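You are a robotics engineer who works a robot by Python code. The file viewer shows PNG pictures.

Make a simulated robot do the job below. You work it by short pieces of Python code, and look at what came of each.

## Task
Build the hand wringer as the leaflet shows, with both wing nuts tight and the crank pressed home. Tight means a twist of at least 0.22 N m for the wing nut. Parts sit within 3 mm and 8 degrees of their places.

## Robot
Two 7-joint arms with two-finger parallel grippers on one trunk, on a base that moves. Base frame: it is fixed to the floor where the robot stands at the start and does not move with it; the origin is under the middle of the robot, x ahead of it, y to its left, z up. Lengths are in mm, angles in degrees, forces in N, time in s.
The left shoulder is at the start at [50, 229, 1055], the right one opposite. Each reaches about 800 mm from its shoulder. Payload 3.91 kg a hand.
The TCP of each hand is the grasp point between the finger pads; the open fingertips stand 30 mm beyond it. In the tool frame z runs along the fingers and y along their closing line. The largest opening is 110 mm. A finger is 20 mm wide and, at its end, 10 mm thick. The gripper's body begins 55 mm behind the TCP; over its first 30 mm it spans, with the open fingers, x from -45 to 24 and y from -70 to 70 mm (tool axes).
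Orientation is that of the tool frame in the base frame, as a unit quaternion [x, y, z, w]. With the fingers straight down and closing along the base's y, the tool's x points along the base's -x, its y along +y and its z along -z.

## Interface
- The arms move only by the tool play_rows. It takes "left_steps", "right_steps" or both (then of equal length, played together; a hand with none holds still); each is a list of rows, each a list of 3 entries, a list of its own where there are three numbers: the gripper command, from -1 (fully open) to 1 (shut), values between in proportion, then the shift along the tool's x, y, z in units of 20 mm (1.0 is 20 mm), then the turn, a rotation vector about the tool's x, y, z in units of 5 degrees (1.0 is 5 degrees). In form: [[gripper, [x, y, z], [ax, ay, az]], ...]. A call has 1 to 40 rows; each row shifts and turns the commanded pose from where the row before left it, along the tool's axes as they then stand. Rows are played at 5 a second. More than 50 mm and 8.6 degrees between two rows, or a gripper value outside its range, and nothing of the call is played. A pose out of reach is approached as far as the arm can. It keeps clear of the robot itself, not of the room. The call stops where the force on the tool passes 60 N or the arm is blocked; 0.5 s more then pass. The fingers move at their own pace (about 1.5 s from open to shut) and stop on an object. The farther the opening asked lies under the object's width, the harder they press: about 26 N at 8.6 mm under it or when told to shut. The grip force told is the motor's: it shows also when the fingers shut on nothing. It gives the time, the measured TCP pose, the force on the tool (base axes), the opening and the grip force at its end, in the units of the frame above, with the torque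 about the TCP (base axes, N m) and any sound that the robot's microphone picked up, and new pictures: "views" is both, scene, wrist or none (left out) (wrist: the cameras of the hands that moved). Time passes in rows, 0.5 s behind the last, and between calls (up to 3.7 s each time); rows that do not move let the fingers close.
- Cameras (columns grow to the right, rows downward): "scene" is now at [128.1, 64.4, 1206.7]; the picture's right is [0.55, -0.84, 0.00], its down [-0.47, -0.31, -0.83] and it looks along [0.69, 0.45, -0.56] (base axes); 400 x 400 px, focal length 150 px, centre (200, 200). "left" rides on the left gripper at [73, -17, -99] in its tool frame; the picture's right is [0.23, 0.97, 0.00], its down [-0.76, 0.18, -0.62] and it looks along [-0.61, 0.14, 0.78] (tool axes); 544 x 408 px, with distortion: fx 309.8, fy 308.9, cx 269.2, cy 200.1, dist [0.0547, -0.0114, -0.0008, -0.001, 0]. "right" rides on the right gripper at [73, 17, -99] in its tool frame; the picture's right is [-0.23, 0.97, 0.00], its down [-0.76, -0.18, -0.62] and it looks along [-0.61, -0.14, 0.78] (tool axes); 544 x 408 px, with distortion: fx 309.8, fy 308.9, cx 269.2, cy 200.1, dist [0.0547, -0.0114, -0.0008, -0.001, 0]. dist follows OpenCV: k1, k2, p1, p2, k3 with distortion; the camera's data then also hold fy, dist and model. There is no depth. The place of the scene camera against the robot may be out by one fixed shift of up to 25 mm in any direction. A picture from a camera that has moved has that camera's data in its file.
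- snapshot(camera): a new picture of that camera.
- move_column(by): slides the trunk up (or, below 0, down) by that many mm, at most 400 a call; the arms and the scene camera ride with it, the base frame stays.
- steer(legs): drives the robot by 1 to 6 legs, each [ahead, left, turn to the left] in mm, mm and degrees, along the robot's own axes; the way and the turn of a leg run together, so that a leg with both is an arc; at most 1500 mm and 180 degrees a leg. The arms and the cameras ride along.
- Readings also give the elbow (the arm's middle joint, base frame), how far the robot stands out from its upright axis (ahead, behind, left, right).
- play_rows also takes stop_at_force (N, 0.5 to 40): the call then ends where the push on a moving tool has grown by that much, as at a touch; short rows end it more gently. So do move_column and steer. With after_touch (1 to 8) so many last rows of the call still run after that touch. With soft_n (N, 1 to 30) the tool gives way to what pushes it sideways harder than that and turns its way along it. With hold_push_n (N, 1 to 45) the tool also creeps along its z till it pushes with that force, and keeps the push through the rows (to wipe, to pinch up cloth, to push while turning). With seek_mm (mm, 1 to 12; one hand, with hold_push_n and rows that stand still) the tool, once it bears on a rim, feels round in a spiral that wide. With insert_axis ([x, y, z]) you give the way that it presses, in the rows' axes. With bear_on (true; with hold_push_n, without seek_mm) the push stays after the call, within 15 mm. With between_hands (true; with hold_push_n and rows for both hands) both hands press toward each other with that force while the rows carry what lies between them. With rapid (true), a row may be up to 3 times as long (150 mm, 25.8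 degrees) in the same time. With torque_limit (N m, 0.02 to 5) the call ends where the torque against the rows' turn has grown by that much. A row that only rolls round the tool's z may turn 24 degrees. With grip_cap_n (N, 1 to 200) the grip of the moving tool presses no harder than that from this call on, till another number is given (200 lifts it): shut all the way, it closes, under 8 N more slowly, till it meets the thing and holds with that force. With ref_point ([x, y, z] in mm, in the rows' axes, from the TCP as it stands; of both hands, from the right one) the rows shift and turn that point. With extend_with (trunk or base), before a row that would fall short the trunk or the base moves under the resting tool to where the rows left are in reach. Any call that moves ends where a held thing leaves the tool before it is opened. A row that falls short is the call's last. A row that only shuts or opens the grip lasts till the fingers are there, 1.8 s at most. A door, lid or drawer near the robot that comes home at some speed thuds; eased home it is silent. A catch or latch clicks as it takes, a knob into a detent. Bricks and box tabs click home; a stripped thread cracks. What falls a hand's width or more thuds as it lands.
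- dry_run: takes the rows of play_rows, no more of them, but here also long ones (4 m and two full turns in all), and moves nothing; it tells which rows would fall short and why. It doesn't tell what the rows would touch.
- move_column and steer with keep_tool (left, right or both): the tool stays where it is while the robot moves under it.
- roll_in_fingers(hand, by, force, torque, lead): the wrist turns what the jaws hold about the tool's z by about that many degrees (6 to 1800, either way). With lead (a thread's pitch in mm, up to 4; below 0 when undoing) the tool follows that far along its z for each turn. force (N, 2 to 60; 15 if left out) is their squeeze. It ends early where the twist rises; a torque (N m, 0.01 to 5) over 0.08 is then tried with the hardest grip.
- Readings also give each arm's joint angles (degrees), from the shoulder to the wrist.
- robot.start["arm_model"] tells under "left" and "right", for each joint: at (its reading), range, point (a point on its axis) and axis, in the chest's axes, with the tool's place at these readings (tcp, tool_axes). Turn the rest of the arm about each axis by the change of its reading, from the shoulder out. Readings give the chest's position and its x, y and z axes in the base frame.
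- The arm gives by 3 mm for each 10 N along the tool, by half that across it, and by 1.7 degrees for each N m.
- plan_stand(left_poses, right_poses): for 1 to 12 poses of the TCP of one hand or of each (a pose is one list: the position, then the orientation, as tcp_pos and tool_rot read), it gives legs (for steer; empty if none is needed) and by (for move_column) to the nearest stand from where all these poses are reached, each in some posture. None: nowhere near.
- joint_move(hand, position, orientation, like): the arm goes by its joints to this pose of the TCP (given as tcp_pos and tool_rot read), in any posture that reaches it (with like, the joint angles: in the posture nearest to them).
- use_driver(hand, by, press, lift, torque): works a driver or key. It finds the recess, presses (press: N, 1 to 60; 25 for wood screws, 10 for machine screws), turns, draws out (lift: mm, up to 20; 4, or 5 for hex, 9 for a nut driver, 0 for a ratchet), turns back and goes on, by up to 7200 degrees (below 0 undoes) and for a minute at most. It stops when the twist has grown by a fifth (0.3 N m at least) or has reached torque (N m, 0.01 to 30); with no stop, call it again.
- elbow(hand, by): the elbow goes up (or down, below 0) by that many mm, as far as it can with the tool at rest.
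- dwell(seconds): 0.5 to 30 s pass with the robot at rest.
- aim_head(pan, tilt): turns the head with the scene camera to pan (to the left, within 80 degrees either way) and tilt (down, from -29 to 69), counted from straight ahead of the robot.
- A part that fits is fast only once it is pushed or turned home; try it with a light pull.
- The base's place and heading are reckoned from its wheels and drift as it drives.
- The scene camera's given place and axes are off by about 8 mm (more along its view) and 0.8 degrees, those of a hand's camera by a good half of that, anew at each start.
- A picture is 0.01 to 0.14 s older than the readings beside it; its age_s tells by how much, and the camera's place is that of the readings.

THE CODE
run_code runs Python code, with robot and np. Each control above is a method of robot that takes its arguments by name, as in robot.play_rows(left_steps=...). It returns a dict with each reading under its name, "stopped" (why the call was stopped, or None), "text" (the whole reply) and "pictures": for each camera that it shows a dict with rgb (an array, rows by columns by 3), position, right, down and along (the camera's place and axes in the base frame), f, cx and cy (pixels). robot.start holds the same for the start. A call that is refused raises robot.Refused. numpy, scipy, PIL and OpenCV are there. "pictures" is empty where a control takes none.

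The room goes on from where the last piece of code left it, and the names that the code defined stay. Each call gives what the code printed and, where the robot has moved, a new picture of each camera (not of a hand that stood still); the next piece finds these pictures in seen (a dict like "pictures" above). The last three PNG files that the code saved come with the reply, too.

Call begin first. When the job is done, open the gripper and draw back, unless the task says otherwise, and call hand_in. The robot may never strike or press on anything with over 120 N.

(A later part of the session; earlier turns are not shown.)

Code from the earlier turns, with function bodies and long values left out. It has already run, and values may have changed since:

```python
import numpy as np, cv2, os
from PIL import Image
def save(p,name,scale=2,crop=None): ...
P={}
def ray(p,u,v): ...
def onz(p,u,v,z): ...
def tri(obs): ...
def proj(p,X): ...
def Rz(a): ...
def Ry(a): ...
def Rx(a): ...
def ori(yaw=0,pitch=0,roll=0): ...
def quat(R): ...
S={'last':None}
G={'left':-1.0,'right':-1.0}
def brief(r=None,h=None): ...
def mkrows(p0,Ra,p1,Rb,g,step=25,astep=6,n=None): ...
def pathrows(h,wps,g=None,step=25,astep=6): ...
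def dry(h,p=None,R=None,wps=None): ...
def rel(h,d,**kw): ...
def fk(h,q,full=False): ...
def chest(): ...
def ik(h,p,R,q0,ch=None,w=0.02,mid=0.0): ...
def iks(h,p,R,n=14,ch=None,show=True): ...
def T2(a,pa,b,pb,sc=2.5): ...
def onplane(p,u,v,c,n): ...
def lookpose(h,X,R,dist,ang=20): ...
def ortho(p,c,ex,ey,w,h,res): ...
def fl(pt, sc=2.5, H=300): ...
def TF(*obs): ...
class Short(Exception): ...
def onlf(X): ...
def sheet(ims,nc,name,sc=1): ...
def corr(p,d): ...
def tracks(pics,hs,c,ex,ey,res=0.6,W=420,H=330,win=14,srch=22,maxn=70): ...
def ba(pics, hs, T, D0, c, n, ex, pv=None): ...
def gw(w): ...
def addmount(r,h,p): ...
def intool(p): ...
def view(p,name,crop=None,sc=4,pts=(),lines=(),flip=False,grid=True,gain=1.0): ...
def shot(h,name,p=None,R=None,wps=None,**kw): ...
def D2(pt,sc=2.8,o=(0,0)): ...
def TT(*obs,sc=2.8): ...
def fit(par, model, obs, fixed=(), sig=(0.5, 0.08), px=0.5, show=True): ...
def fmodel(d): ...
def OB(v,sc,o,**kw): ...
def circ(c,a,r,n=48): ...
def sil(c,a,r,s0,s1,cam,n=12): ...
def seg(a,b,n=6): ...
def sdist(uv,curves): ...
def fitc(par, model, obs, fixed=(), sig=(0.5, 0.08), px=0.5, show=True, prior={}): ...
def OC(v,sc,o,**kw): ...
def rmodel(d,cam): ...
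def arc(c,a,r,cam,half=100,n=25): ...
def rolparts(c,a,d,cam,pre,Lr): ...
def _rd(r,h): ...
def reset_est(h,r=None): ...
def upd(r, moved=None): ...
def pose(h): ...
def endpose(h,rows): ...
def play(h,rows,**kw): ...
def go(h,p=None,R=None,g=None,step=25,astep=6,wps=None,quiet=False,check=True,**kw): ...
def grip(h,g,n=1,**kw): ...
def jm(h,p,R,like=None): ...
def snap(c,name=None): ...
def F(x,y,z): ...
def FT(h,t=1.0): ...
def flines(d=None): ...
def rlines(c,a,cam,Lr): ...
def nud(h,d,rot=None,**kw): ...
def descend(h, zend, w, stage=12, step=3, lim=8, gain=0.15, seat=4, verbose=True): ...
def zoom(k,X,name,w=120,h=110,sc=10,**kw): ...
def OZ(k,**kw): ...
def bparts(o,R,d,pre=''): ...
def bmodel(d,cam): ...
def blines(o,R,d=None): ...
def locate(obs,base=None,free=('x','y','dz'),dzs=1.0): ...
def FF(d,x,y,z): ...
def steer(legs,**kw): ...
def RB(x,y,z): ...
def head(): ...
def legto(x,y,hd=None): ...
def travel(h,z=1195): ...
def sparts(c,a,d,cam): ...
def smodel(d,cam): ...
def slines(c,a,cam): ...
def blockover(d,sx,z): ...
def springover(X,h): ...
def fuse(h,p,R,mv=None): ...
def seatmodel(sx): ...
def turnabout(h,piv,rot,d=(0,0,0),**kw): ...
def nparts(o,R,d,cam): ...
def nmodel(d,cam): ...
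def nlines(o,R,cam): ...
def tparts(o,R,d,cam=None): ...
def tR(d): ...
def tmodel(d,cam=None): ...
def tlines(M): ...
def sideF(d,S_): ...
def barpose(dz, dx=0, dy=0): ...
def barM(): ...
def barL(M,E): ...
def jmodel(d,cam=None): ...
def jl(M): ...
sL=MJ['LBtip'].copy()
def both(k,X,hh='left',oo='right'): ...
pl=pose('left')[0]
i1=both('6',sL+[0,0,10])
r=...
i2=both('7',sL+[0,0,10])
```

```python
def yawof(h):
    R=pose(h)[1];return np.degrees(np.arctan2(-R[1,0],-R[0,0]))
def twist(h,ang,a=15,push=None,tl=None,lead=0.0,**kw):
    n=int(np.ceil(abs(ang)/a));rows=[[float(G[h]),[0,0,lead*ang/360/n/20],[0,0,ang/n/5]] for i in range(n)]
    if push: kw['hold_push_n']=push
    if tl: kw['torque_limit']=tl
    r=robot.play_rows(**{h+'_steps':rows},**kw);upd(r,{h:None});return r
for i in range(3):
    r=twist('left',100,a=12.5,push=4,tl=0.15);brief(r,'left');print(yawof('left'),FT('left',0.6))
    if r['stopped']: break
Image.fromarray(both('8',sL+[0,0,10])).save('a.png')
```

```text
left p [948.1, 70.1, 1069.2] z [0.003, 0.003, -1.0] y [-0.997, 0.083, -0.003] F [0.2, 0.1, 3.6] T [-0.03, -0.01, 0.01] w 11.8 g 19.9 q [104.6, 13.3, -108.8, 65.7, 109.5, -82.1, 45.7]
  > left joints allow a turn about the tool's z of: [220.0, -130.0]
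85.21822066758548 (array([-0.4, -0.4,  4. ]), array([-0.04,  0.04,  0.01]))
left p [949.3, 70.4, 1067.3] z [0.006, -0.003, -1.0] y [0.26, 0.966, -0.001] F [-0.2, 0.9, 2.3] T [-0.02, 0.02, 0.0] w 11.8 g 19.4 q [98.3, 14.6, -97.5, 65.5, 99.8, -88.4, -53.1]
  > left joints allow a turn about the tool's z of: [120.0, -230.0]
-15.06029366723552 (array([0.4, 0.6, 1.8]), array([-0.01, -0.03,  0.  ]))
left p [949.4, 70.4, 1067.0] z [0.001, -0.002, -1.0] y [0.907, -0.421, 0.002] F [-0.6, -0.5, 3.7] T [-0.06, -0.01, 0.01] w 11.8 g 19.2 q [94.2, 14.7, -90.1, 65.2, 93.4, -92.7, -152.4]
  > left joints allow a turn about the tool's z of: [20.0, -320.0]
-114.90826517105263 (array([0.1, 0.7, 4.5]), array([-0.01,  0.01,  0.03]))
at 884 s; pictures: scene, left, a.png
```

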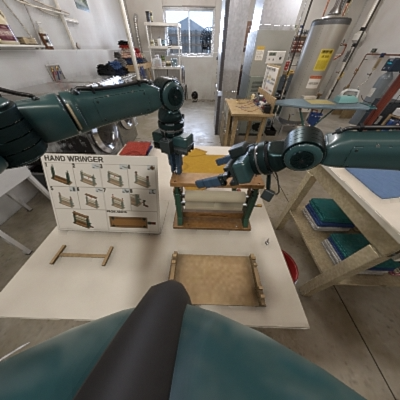

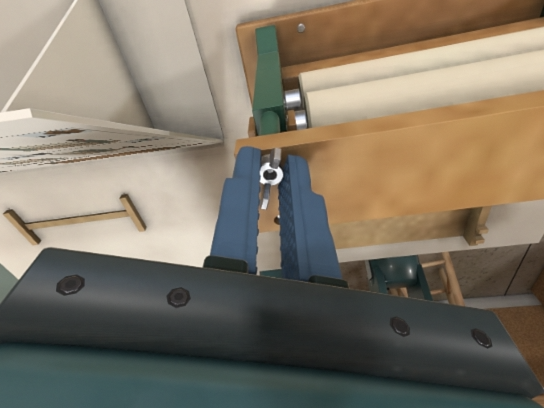

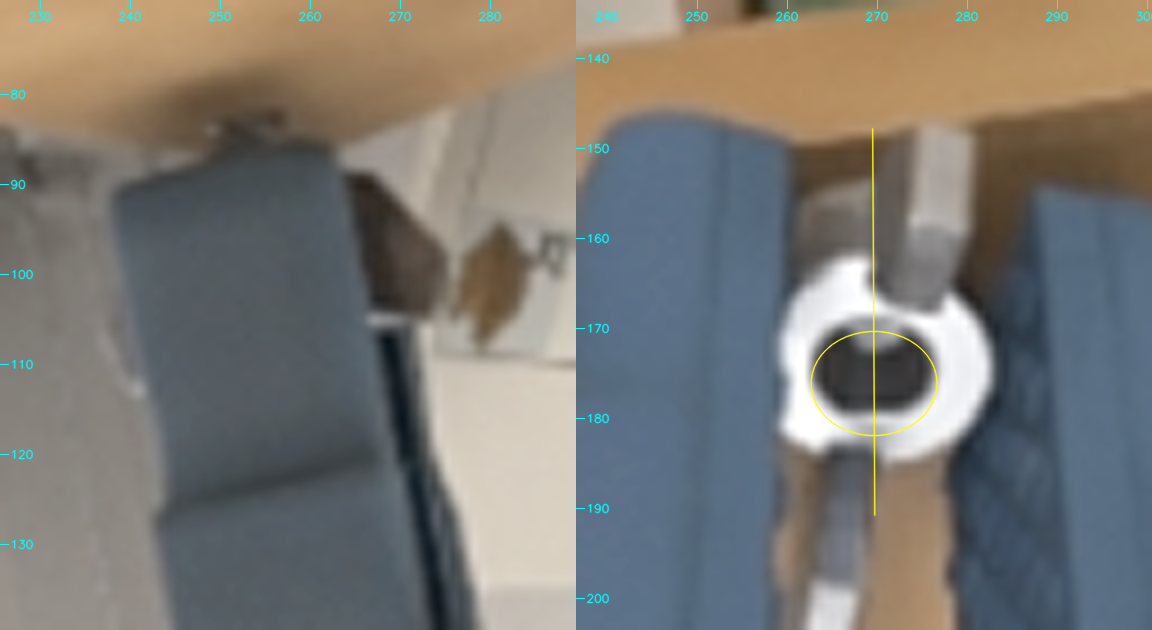

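```python
for i in range(3):
    r=nud('left',[0,0,0.9],step=0.9);f,t=FT('left',0.8);print(pose('left')[0],f,t)
    if f[2]<-2.5: break
Image.fromarray(both('9',sL+[0,0,10])).save('a.png')
```

```text
[ 949.48   70.55 1067.67] [0.3 0.7 1.7] [0. 0. 0.]
[ 949.48   70.55 1068.57] [0.1 0.4 0.2] [ 0.01  0.   -0.01]
[ 949.48   70.55 1069.47] [ 0.4 -0.7 -0.7] [ 0.02 -0.05  0.  ]
at 889 s; pictures: scene, a.png
```

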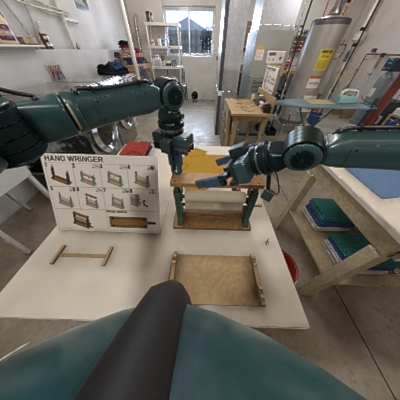

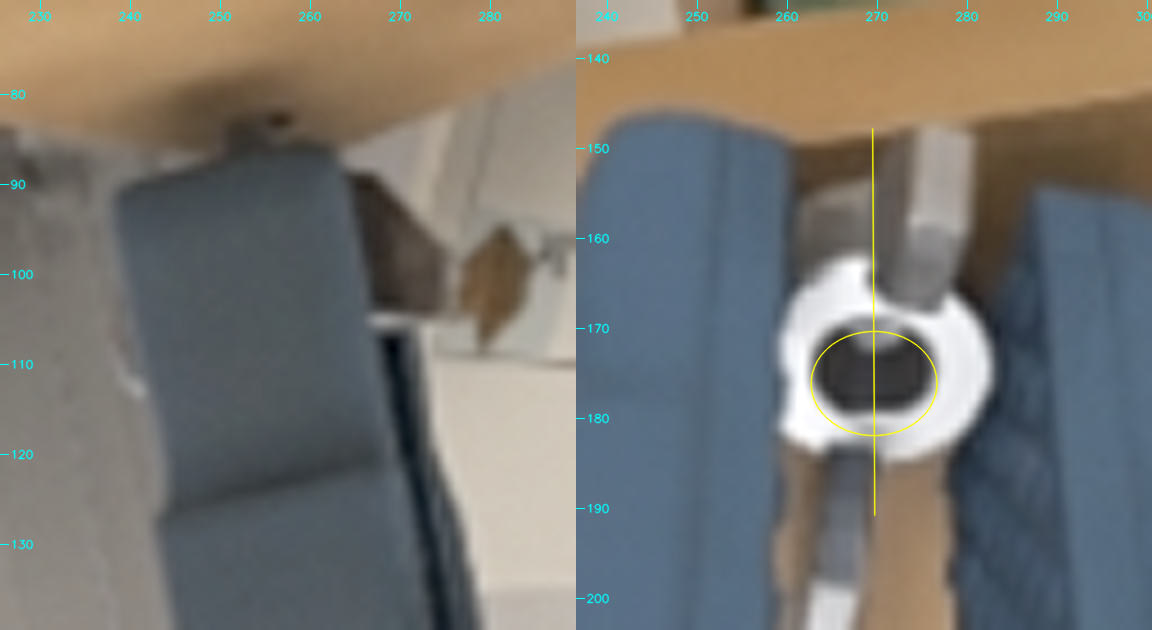

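```python
for i in range(3):
    r=nud('left',[0,0,0.8],step=0.8);f,t=FT('left',0.8);print(pose('left')[0],f,t,r['left_tcp_pos'])
    if f[2]<-3: break
Image.fromarray(both('9',sL+[0,0,10])).save('a.png')
```

```text
[ 949.47   70.54 1069.59] [ 0.  -2.1 -2.2] [-0.02  0.04 -0.02] [949.4, 70.5, 1067.0]
[ 949.46   70.55 1069.8 ] [ 0.  -2.8 -4. ] [-0.03  0.05  0.03] [949.4, 70.5, 1067.0]
at 892 s; pictures: scene, a.png
```

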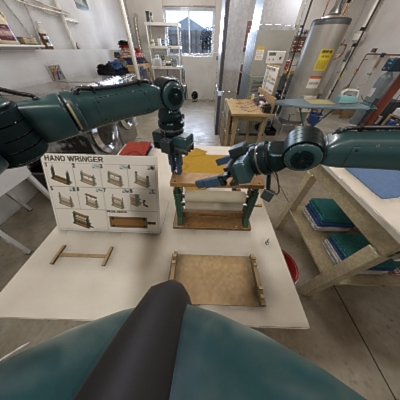

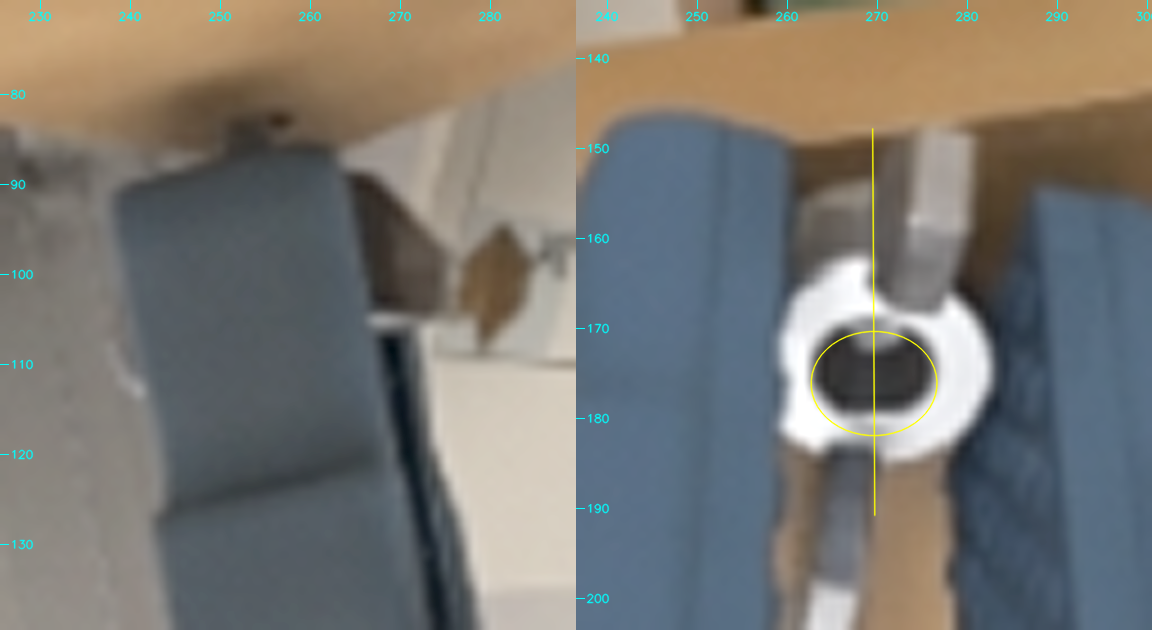

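```python
def rows_(h,rows,**kw):
    r=robot.play_rows(**{h+'_steps':rows},**kw);G[h]=rows[-1][0];upd(r,{h:None});return r
def regrip(h,back=180,dz=0.0,cap=20,w=46,close=True):
    g=gw(w);r=rows_(h,[[g,[0,0,0],[0,0,0]]])
    if r[h+'_width']<w-3: r=rows_(h,[[g,[0,0,0],[0,0,0]]]*2)
    assert r[h+'_width']>w-3,r[h+'_width']
    n=int(np.ceil(back/20));r=rows_(h,[[g,[0,0,-dz/n/20],[0,0,-back/n/5]]]*n+[[g,[0,0,0],[0,0,0]]])
    assert not r['stopped'],r['stopped']
    if close:
        r=rows_(h,[[1.0,[0,0,0],[0,0,0]]]*2,grip_cap_n=cap)
    return r
r=nud('left',[0,0,-2.0],step=1);print(FT('left',0.6))
r=regrip('left',close=False);brief(r,'left');i1=both('a',sL+[0,0,10])
r=rows_('left',[[1.0,[0,0,0],[0,0,0]]]*2,grip_cap_n=20);brief(r,'left');print(yawof('left'),FT('left',0.6))
r=twist('left',115,a=14,lead=1.0,tl=0.12);brief(r,'left');print(yawof('left'),FT('left',0.6))
i2=both('b',sL+[0,0,10])
Image.fromarray(np.vstack([i1,i2])).save('a.png')
```

```text
(array([-0.8, -3.1, -0.3]), array([-0.06,  0.01,  0.05]))
left p [949.5, 70.3, 1066.8] z [0.0, 0.0, -1.0] y [-0.907, 0.421, 0.0] F [0.4, 0.2, 0.1] T [-0.02, 0.01, 0.03] w 46.0 g 0.1 q [96.5, 14.9, -93.6, 65.8, 96.5, -90.8, 27.7]
  > left joints allow a turn about the tool's z of: [200.0, -140.0]
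left p [949.4, 70.3, 1066.6] z [0.0, 0.0, -1.0] y [-0.907, 0.421, 0.0] F [0.4, -0.3, -0.6] T [0.0, -0.01, -0.02] w 12.0 g 18.0 q [96.5, 14.9, -93.6, 65.8, 96.5, -90.8, 27.6]
  > left joints allow a turn about the tool's z of: [200.0, -140.0]
65.09178679042833 (array([0.2, 0.3, 0.2]), array([-0.03,  0.  , -0.04]))
left p [949.3, 70.6, 1066.1] z [-0.004, -0.003, -1.0] y [0.77, 0.639, -0.004] F [-1.5, -0.5, 0.2] T [0.05, 0.07, 0.03] w 12.0 g 18.3 q [95.2, 14.6, -91.4, 65.1, 94.6, -92.2, -87.9]
  > left joints allow a turn about the tool's z of: [80.0, -260.0]
-50.31075896369914 (array([-1.9,  0.4,  1.3]), array([0.06, 0.09, 0.  ]))
at 903 s; pictures: scene, left, a.png
```

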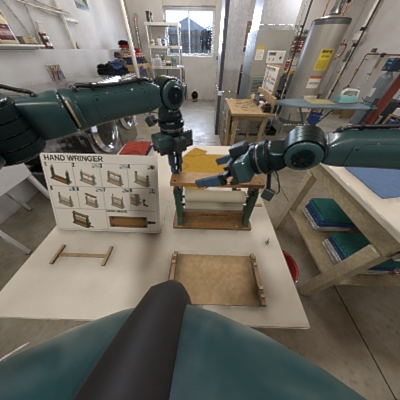

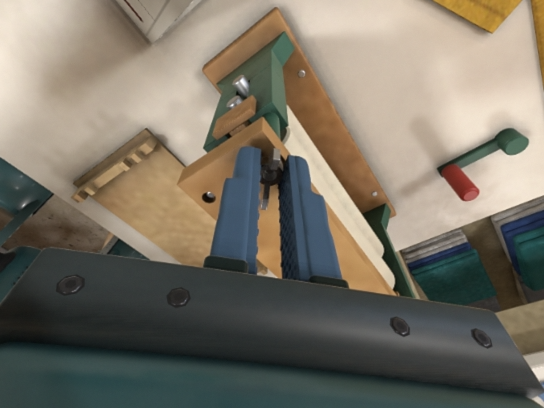

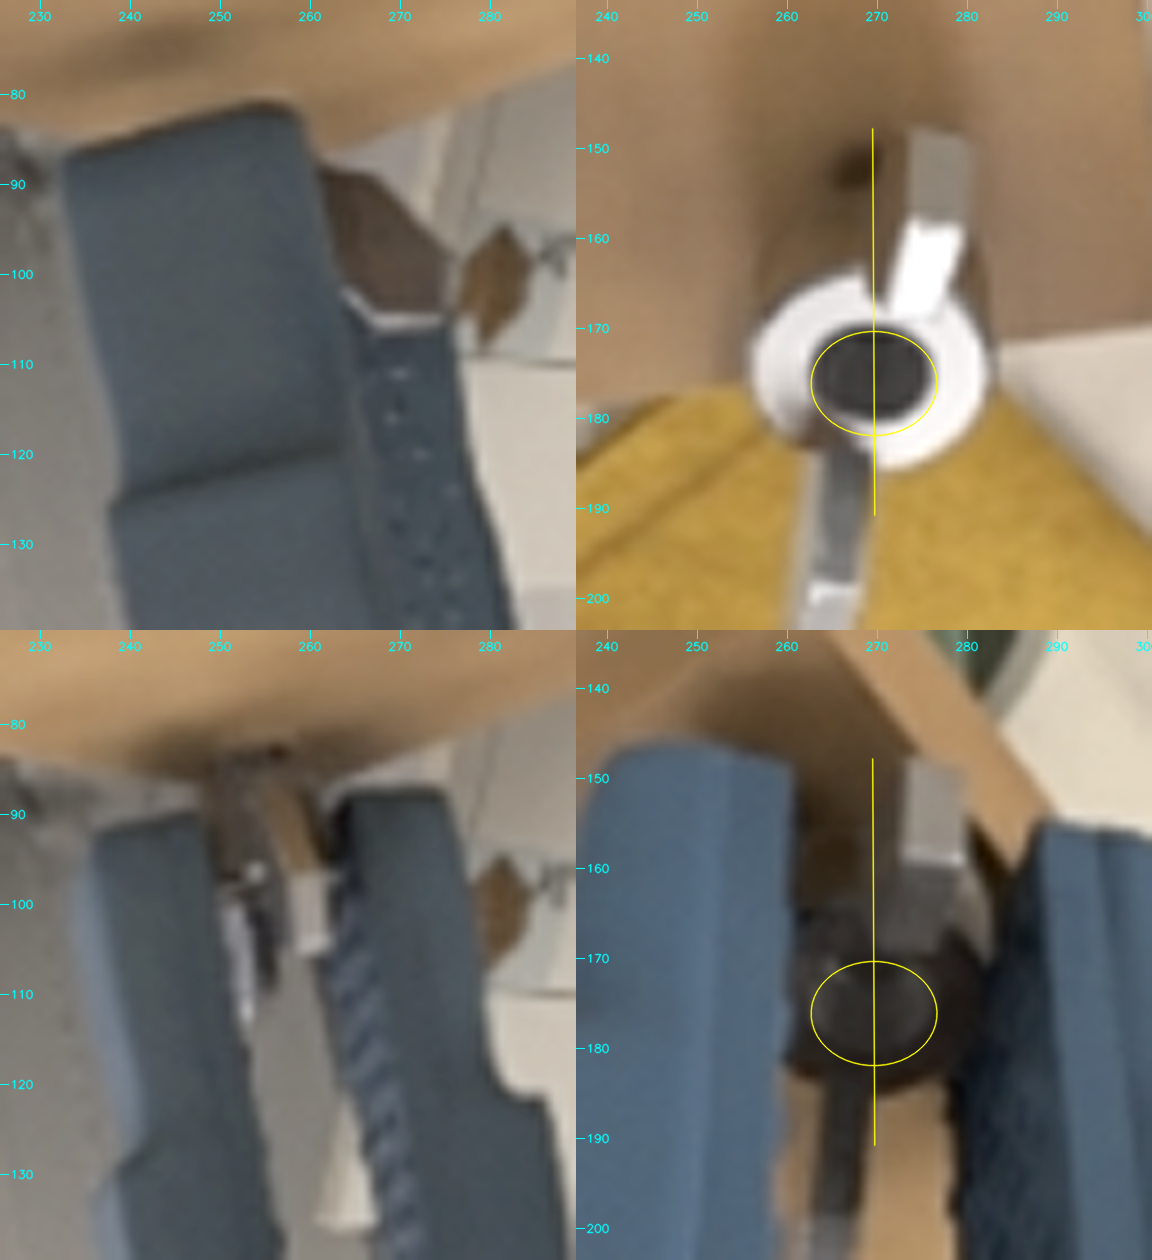

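```python
tot=415
for k in range(3):
    r=regrip('left',dz=0.2);y0=yawof('left')
    r=twist('left',180,a=8,lead=1.0,tl=0.12);y1=yawof('left');d=(y0-y1)%360;tot+=d
    print(k,'turned %.0f total %.0f'%(d,tot),r['left_tcp_pos'],FT('left',0.6),r['left_width'],r['stopped'])
    if r['stopped']: print(r['text'][-500:]);break
Image.fromarray(both('c',sL+[0,0,10])).save('a.png')
```

```text
0 turned 180 total 595 [949.7, 71.2, 1066.4] (array([ 0. , -3.4, -0.4]), array([-0.08, -0.01,  0.03])) 12.0 None
1 turned 180 total 776 [949.4, 71.2, 1067.3] (array([-0.1, -3. , -0.6]), array([-0.06,  0.  ,  0.  ])) 11.8 None
2 turned 180 total 956 [949.2, 70.0, 1067.9] (array([ 2.9, -0.9, -0.3]), array([ 0.02, -0.09, -0.01])) 11.9 None
at 935 s; pictures: scene, a.png
```

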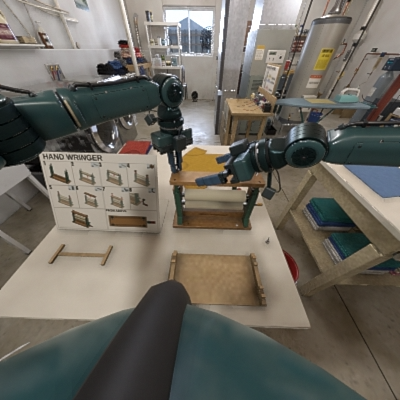

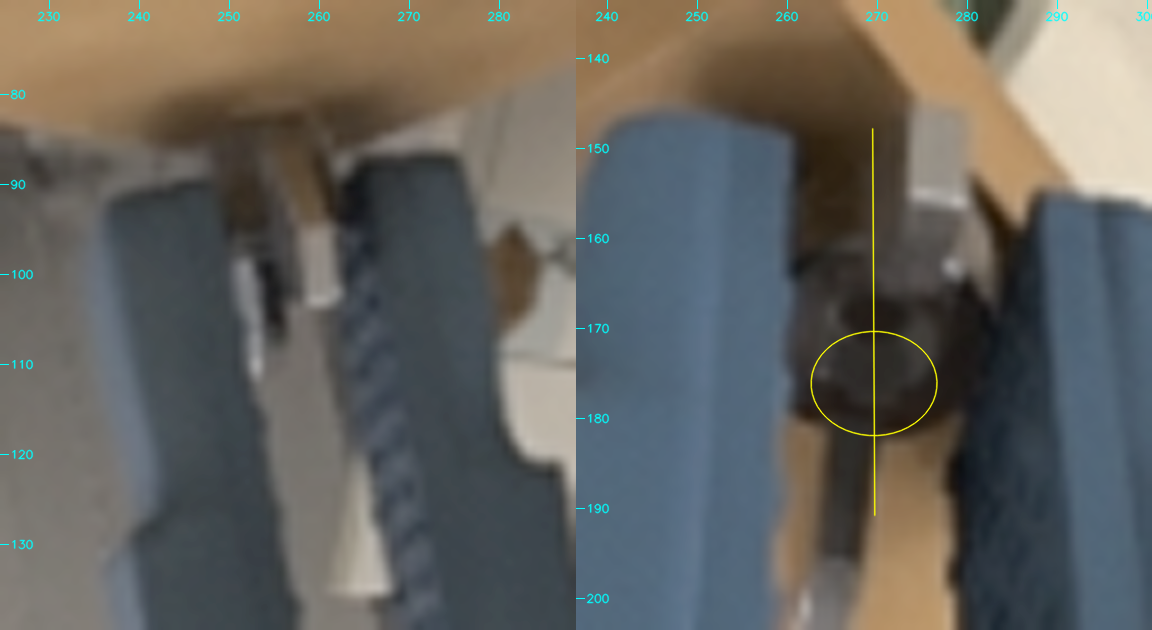

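```python
for k in range(2):
    r=regrip('left',dz=-1.8 if k==0 else 0);y0=yawof('left');f0=FT('left',0.6)
    r=twist('left',180,a=6,lead=1.0,tl=0.12);y1=yawof('left');d=(y0-y1)%360;tot+=d
    print(k,f0,'turned %.0f total %.0f'%(d,tot),r['left_tcp_pos'],FT('left',1.0),r['left_width'],r['stopped'])
    if r['stopped']: print(r['text'][-500:]);break
Image.fromarray(both('c',sL+[0,0,10])).save('a.png')
```

```text
0 (array([ 0.4,  0.8, -1.5]), array([-0.01,  0.01,  0.04])) turned 181 total 1136 [950.6, 70.8, 1065.7] (array([ 2.3, -0.4,  0.1]), array([ 0.  , -0.04,  0.01])) 11.9 None
1 (array([ 1.1,  0.8, -0.1]), array([ 0.  , -0.01, -0.03])) turned 180 total 1316 [948.7, 70.7, 1064.4] (array([-0.4, -3.4, -1.2]), array([-0.08,  0.02, -0.01])) 12.1 None
at 961 s; pictures: scene, a.png
```

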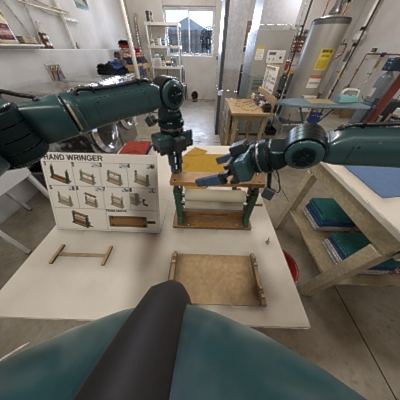

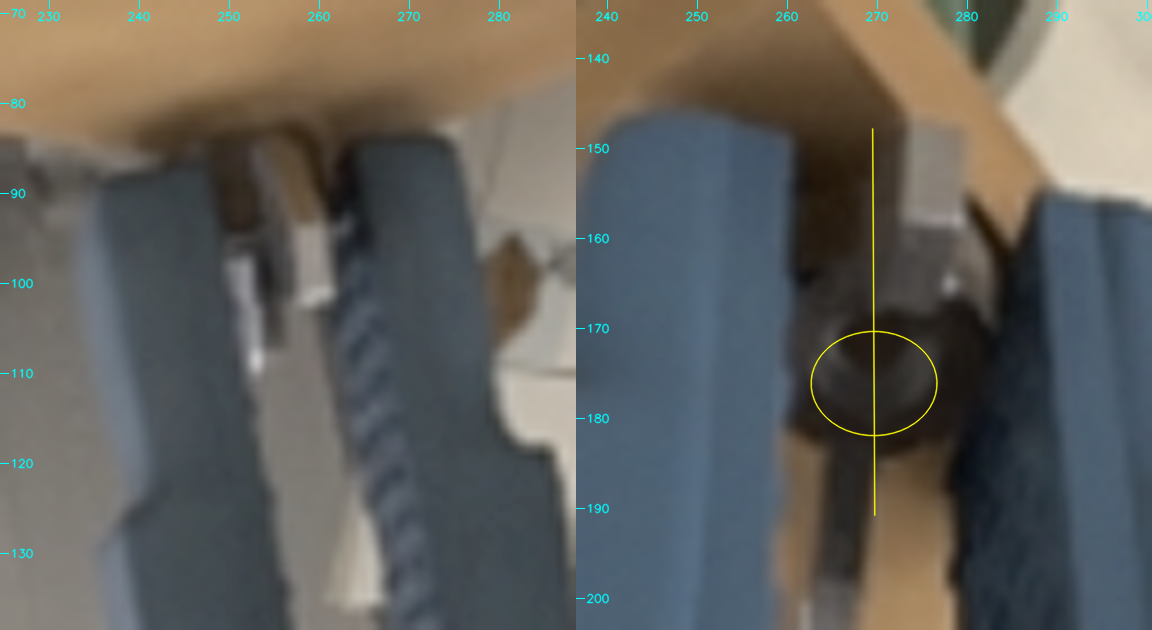

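```python
for k in range(2):
    r=regrip('left',dz=0.3);y0=yawof('left');f0=FT('left',0.6)
    r=twist('left',180,a=6,lead=1.0,tl=0.12);y1=yawof('left');d=(y0-y1)%360;tot+=d
    print(k,f0,'turned %.0f total %.0f'%(d,tot),r['left_tcp_pos'],FT('left',1.0),r['left_width'],r['stopped'])
    if r['stopped']: print(r['text'][-500:]);break
Image.fromarray(both('c',sL+[0,0,10])).save('a.png')
```

```text
0 (array([ 0.6, -0.3,  0.4]), array([-0.01,  0.  ,  0.  ])) turned 133 total 1450 [950.9, 71.2, 1064.8] (array([-0.2, -0.6,  0.5]), array([ 0.05, -0.01,  0.01])) 11.9 stopped in row 23 (left hand): the torque grew by the amount asked; the commanded pose is now the measured one
0.8, 11.8]
right_elbow: [1463.6, -246.7, 1265.8]
left joints allow a turn about the tool's z of: [130.0, -210.0]
trunk travel left (down, up): [-441.0, 62.0]
robot x, y, heading: [1001.2, -491.8, 88.4]
stands out: [616.0, 295.0, 352.0, 522.0]
chest position: [1002.1, -490.2, 1222.3]
chest axes: [[0.0313, 0.9995, 0.0], [-0.9995, 0.0313, 0.0], [0.0, 0.0, 1.0]]
head pan, tilt: [-0.1, 45.0]
stopped in row 23 (left hand): the torque grew by the amount asked; the commanded pose is now the measured one
at 976 s; pictures: scene, left, a.png
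```

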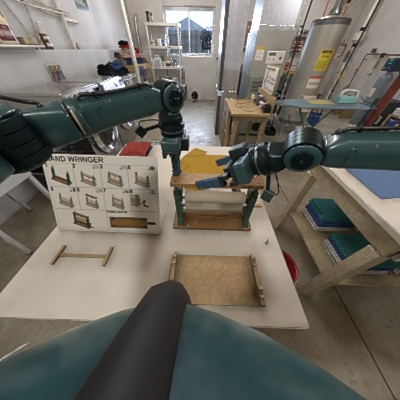

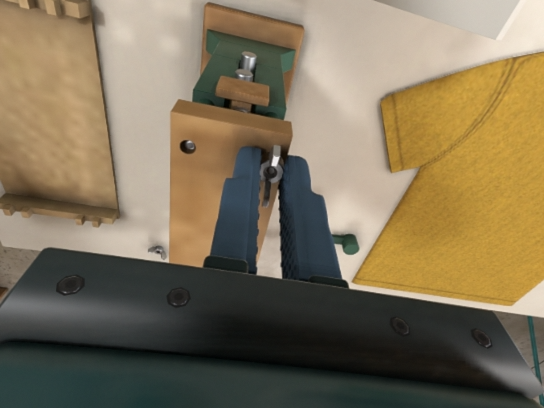

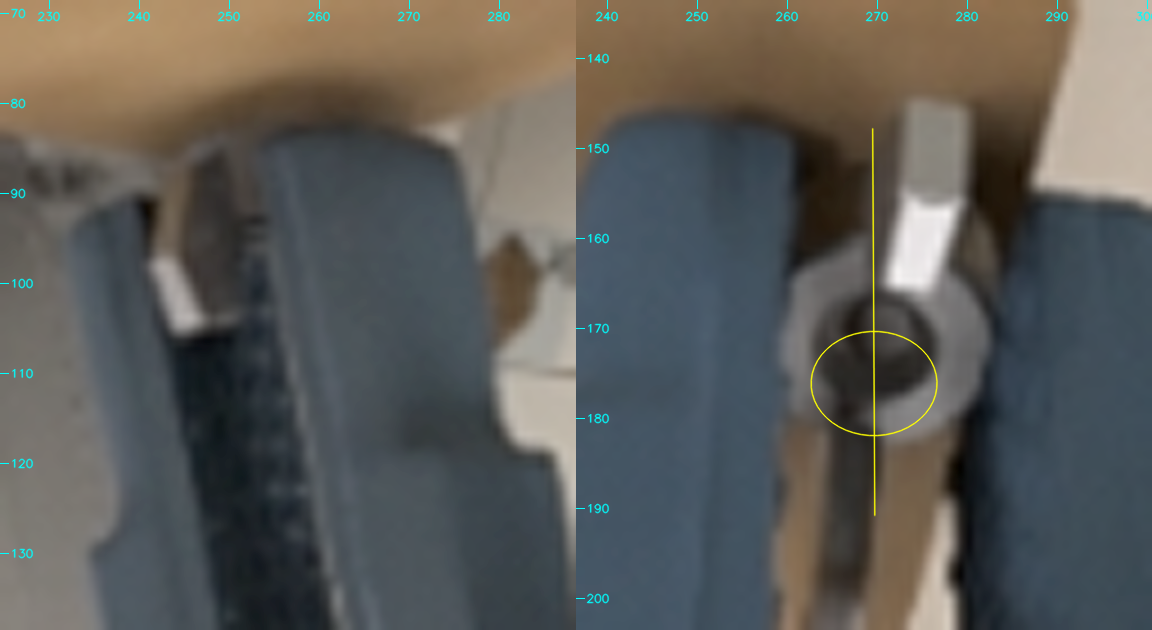

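```python
r=rows_('left',[[1.0,[0,0,0],[0,0,0]]]*2,grip_cap_n=200);print(r['left_finger_force'],r['left_width'])
def tq(h,n=2,t=1.0):
    v=[FT(h,t) for i in range(n)];return np.mean([x[0] for x in v],0),np.mean([x[1] for x in v],0)
for k in range(8):
    r=twist('left',2.0,a=1.0);f,t=tq('left');print(k,'yaw %.1f'%yawof('left'),f,t.round(3),r['left_width'],[l for l in r['text'].split('\n') if 'sound' in l or 'crack' in l])
    if abs(t[2])>0.29: break
Image.fromarray(both('d',sL+[0,0,10])).save('a.png')
```

```text
19.8 11.9
0 yaw -5.2 [ 0.05 -0.1   0.2 ] [ 0.04 -0.01  0.04] 11.9 []
1 yaw -7.3 [-0.7  -3.05  0.05] [-0.01  0.03  0.07] 11.9 []
2 yaw -9.3 [ 0.25  0.15 -0.15] [ 0.01 -0.01  0.03] 11.9 []
3 yaw -11.4 [ 0.35 -0.2   0.25] [ 0.01 -0.03  0.07] 11.9 []
4 yaw -13.4 [0.15 0.1  0.35] [0.02 0.04 0.06] 11.9 []
5 yaw -15.4 [0.75 0.15 0.25] [ 0.03 -0.02  0.06] 11.9 []
6 yaw -17.4 [-0.4  -0.05 -0.1 ] [-0.04 -0.01  0.07] 11.9 []
7 yaw -19.3 [-0.35 -0.1  -0.15] [ 0.04 -0.03  0.06] 11.9 []
at 998 s; pictures: scene, left, a.png
```

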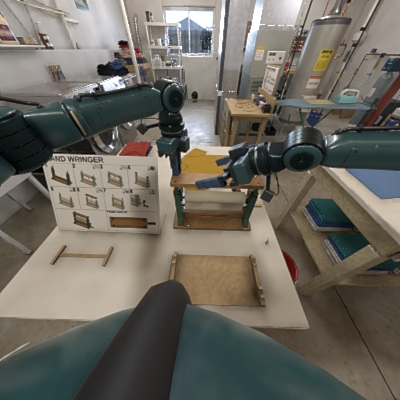

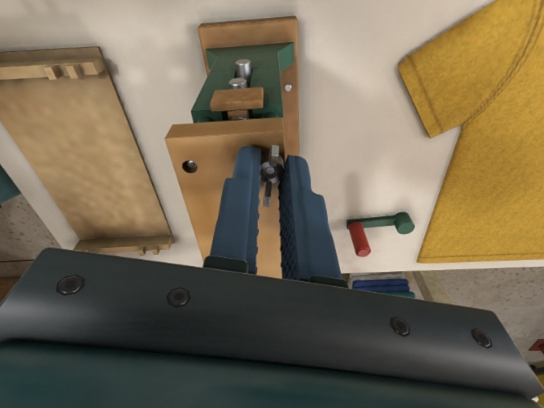

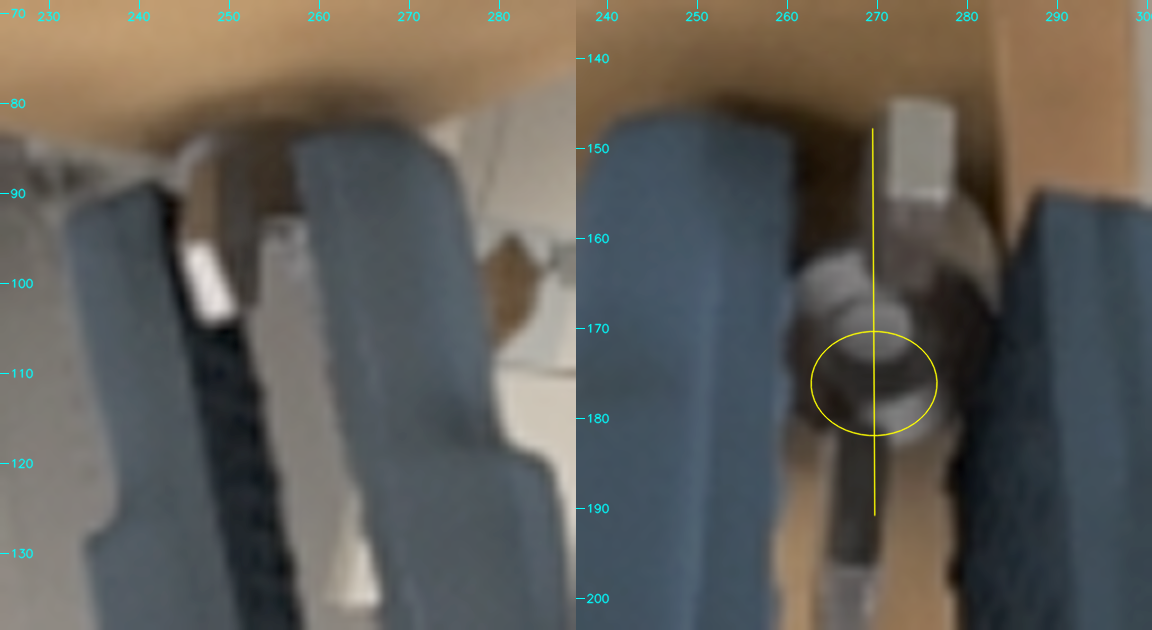

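```python
print(S['last']['left_finger_force'])
ims=[]
for k in range(5):
    r=twist('left',10,a=2.5,tl=0.3);t0=r['left_ft_torque'];f,t=tq('left',1,0.6);print(k,'yaw %.1f'%yawof('left'),t0,f,t.round(3),r['left_width'],r['left_finger_force'],r['stopped'])
    p=snap('left','le');P['t']=intool(p);ims.append(zoom('t',np.array([0,0,24.]),None,w=44,h=76,sc=6,gain=1.4,lines=[np.array([[-20,0,16],[20,0,16.]])]))
    if abs(t[2])>0.27 or r['stopped']: break
Image.fromarray(np.hstack(ims)).save('a.png')
```

```text
19.3
0 yaw -29.2 [-0.01, -0.02, 0.12] [-0.7  0.2 -0.1] [ 0.04 -0.01  0.05] 12.5 20.9 None
1 yaw -39.5 [0.02, 0.0, 0.07] [0.5 0.2 1. ] [0.03 0.03 0.01] 12.9 20.9 None
2 yaw -49.3 [0.04, 0.08, 0.18] [-2.1  0.3 -0.5] [ 0.   -0.01  0.08] 12.9 20.5 None
3 yaw -59.0 [-0.02, 0.02, 0.19] [-2.8 -0.2  0.3] [ 0.03 -0.03  0.1 ] 12.9 20.7 None
4 yaw -69.0 [0.01, -0.01, 0.21] [-3.6 -1.7 -0.6] [-0.09  0.01  0.12] 12.9 20.9 None
at 1007 s; pictures: scene, left, a.png
```

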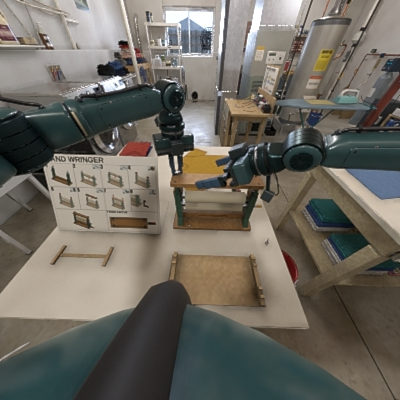

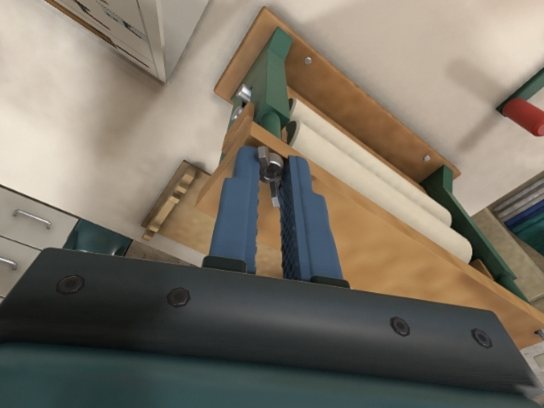

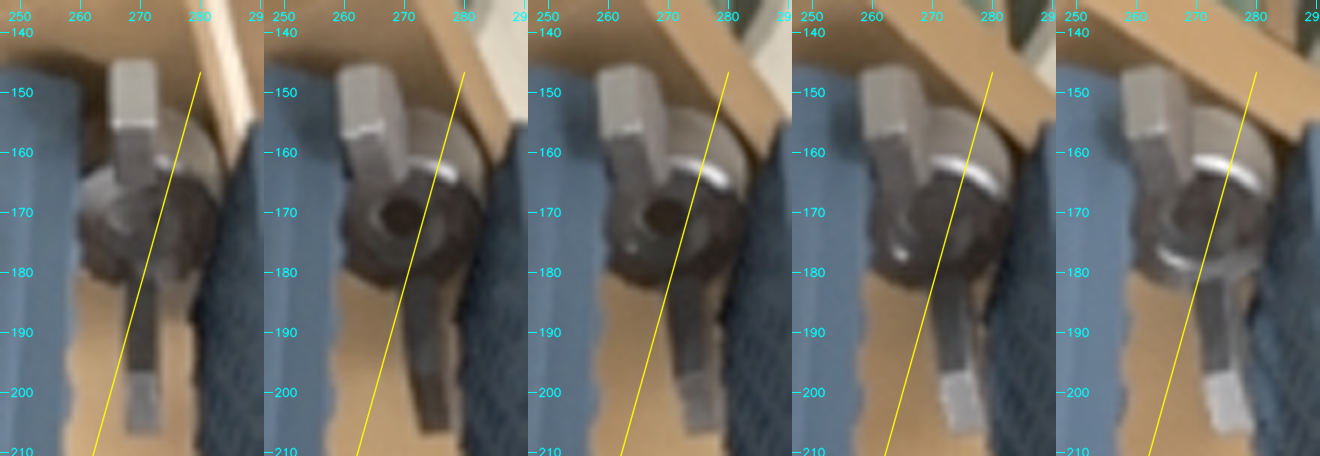

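```python
ims=[]
for k in range(4):
    r=twist('left',10,a=2.5,tl=0.28);t0=r['left_ft_torque'];f,t=tq('left',1,0.6);print(k,'yaw %.1f'%yawof('left'),t0,f,t.round(3),r['left_width'],r['left_finger_force'],r['stopped'],r['left_joint angles'][6])
    brief(r,'left') if 'ound' in r['text'] else None
    p=snap('left','le');P['t']=intool(p);ims.append(zoom('t',np.array([0,0,24.]),None,w=44,h=76,sc=6,gain=1.4,lines=[np.array([[-20,0,16],[20,0,16.]])]))
    if abs(t0[2])>0.30 or r['stopped']: break
Image.fromarray(np.hstack(ims)).save('a.png')
```

```text
0 yaw -79.1 [0.05, -0.02, 0.24] [ 0.1  0.8 -0.6] [0.02 0.03 0.11] 12.8 21.1 None -116.5
1 yaw -89.2 [0.01, -0.04, 0.18] [-3.1 -0.1 -0.7] [-0.05  0.06  0.09] 12.8 21.5 None -126.7
2 yaw -99.2 [-0.03, 0.0, 0.16] [-1.  -0.3 -0.7] [-0.01 -0.03  0.12] 12.8 21.6 None -136.6
3 yaw -109.0 [0.04, 0.06, 0.25] [-0.3  0.1 -0.5] [-0.03  0.01  0.16] 12.8 21.6 None -146.4
at 1016 s; pictures: scene, left, a.png
```

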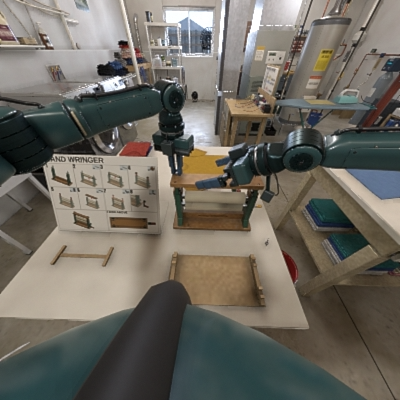

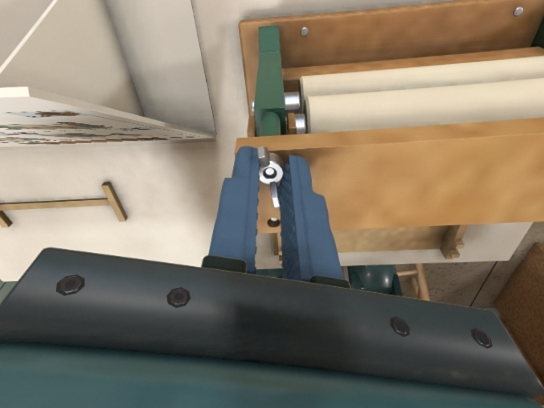

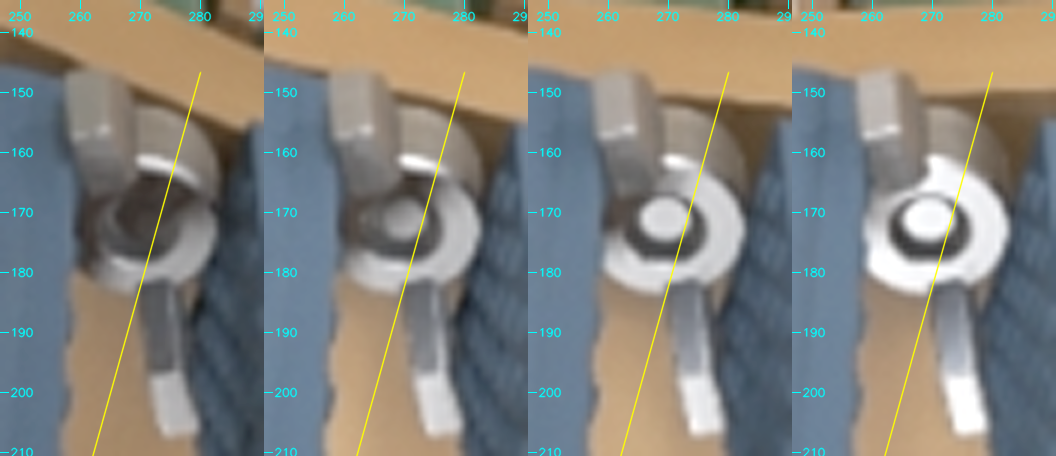

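```python
r=regrip('left',back=186,dz=-1.0,cap=200);r=rows_('left',[[1.0,[0,0,0],[0,0,0]]]*3);print(yawof('left'),r['left_width'],r['left_finger_force'],r['left_tcp_pos'],FT('left',0.6))
ims=[]
for k in range(5):
    r=twist('left',14,a=2.5,tl=0.34);t0=r['left_ft_torque'];f,t=tq('left',1,0.6);print(k,'yaw %.1f'%yawof('left'),t0,f,t.round(3),r['left_width'],r['left_finger_force'],r['stopped'],r['left_joint angles'][6])
    brief(r,'left') if 'ound' in r['text'] else None
    p=snap('left','le');P['t']=intool(p);ims.append(zoom('t',np.array([0,0,24.]),None,w=44,h=76,sc=5,gain=1.4,lines=[np.array([[-20,0,16],[20,0,16.]])]))
    if abs(t0[2])>0.33 or abs(t[2])>0.25 or r['stopped']: break
Image.fromarray(np.hstack(ims)).save('a.png')
```

```text
76.60448897962397 12.5 25.5 [950.4, 72.0, 1063.9] (array([-1.6, -1. ,  0.8]), array([0.02, 0.03, 0.02]))
0 yaw 63.1 [-0.01, -0.02, 0.25] [-3.8  1.2 -1.2] [-0.02  0.    0.13] 12.6 25.9 None 25.6
1 yaw 48.9 [0.05, 0.05, 0.29] [-2.7 -0.7  0.3] [-0.01  0.05  0.16] 12.6 26.0 None 11.4
2 yaw 35.2 [-0.06, 0.15, 0.37] [-0.1  0.  -0.1] [-0.08  0.    0.22] 12.8 26.0 None -2.4
at 1031 s; pictures: scene, left, a.png
```

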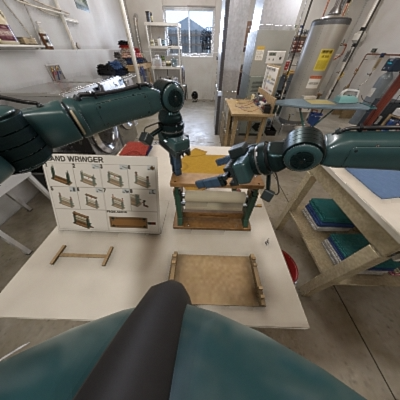

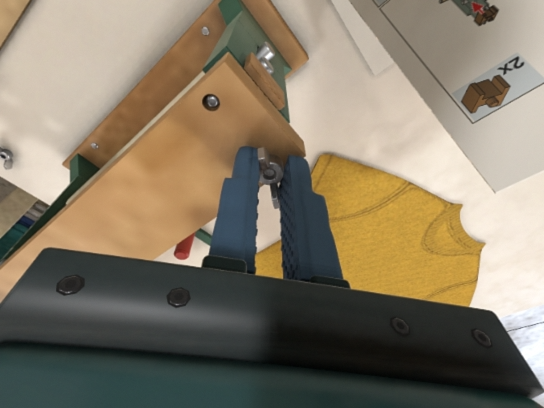

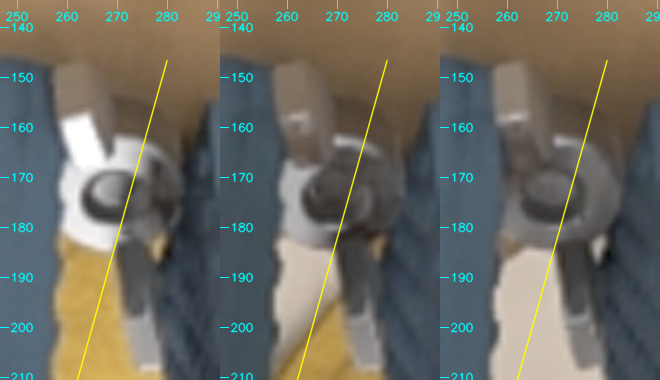

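```python
for k in range(2):
    r=twist('left',7,a=1.75,tl=0.34);t0=r['left_ft_torque'];f,t=tq('left',1,0.6);print(k,'yaw %.1f'%yawof('left'),t0,f,t.round(3),r['left_width'],r['left_finger_force'],r['stopped'],[l for l in r['text'].split('\n') if 'sound' in l.lower() or 'hear' in l.lower()])
    if abs(t[2])>0.255 or r['stopped']: break
p=snap('left','le');P['t']=intool(p);zoom('t',np.array([0,0,24.]),'a',w=64,h=76,sc=8,gain=1.4,lines=[np.array([[-20,0,16],[20,0,16.]])])
r=rows_('left',[[gw(46),[0,0,0],[0,0,0]]]*2);print(r['left_width'])
r=nud('left',[0,0,45],step=8);brief(r,'left')
p=snap('right','oe');zoom('oe',sL+[0,0,0],'b',w=100,h=90,sc=9,gain=1.3)
```

```text
0 yaw 28.0 [0.01, 0.0, 0.34] [-1.3  0.5 -0.8] [ 0.   -0.03  0.19] 12.8 26.2 None []
1 yaw 21.6 [0.11, 0.05, 0.39] [-0.1  0.   0.1] [-0.04 -0.02  0.25] 12.8 25.5 None []
45.6
left p [949.8, 70.3, 1108.4] z [-0.005, -0.005, -1.0] y [-0.348, 0.937, -0.003] F [0.6, -0.7, -0.8] T [-0.02, 0.0, -0.04] w 45.6 g 0.0 q [95.3, 13.6, -83.6, 63.5, 91.4, -99.5, -17.6]
  > left joints allow a turn about the tool's z of: [150.0, -190.0]
at 1038 s; pictures: scene, left, a.png, b.png
```

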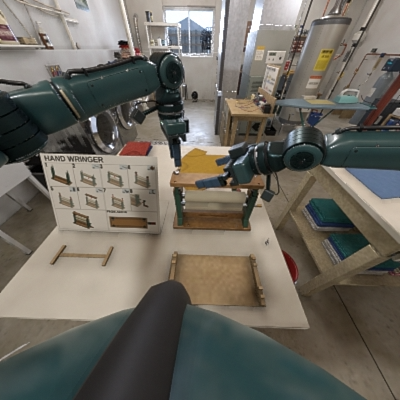

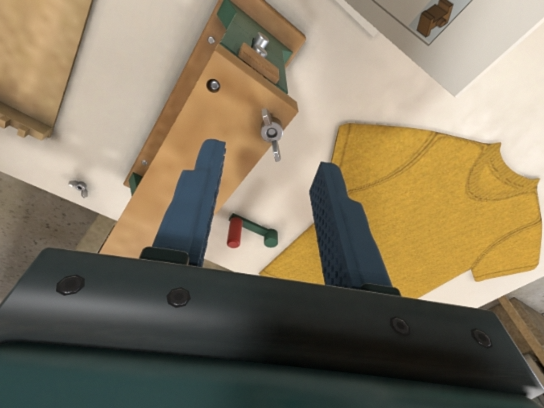

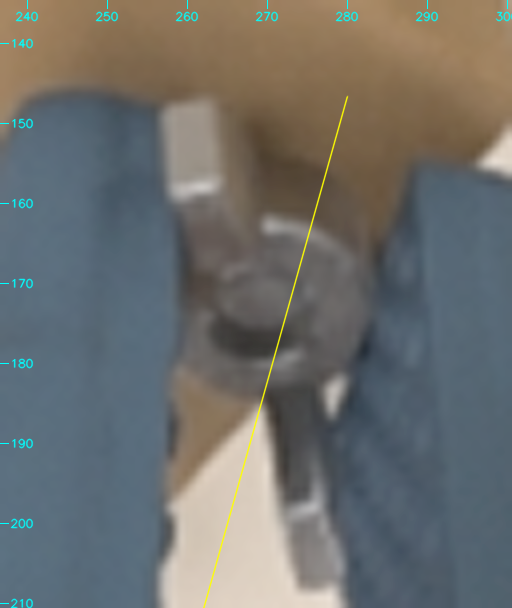

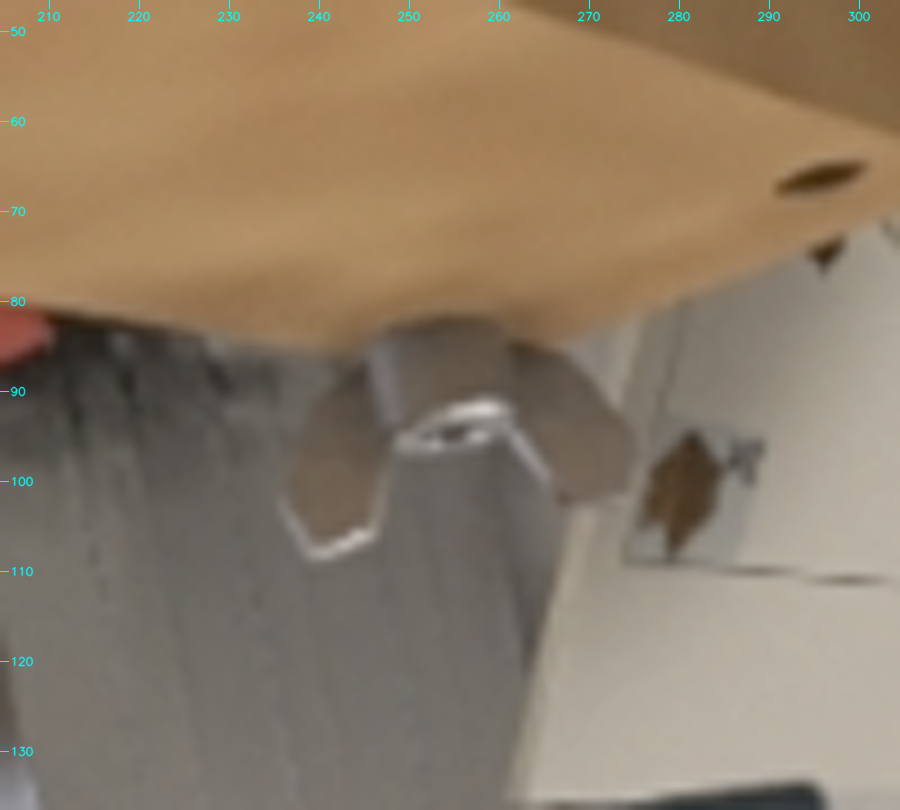

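```python
G['left']=-1
r=go('left',[850,-80,1170],ori(70,10),quiet=True)
ps=snap('scene');XB=onz(ps,267.5,243,803);print(XB)
R=ori(88,0)
G['right']=gw(60)
p=shot('right','m1',wps=[(np.array([1200,-100,1120.]),ori(120,30)),(np.array([1290,-100,1050.]),R),(lookpose('right',[XB[0],XB[1],805],R,230,ang=24),R)]);brief(None,'right');print(S['last']['right_elbow'])
view(p,'a',(140,0,400,240),4)
```

```text
[1287.15  -60.8   803.  ]
right p [1275.1, -79.6, 914.8] z [0.001, -0.001, -1.0] y [-0.999, 0.038, -0.001] F [1.5, -0.7, 0.3] T [0.02, 0.01, 0.03] w 60.0 g 0.0 q [99.2, 53.9, -122.5, 109.3, 86.8, -64.6, 55.0]
[1478.0, -258.7, 1235.0]
at 1046 s; pictures: scene, right, left, a.png
```

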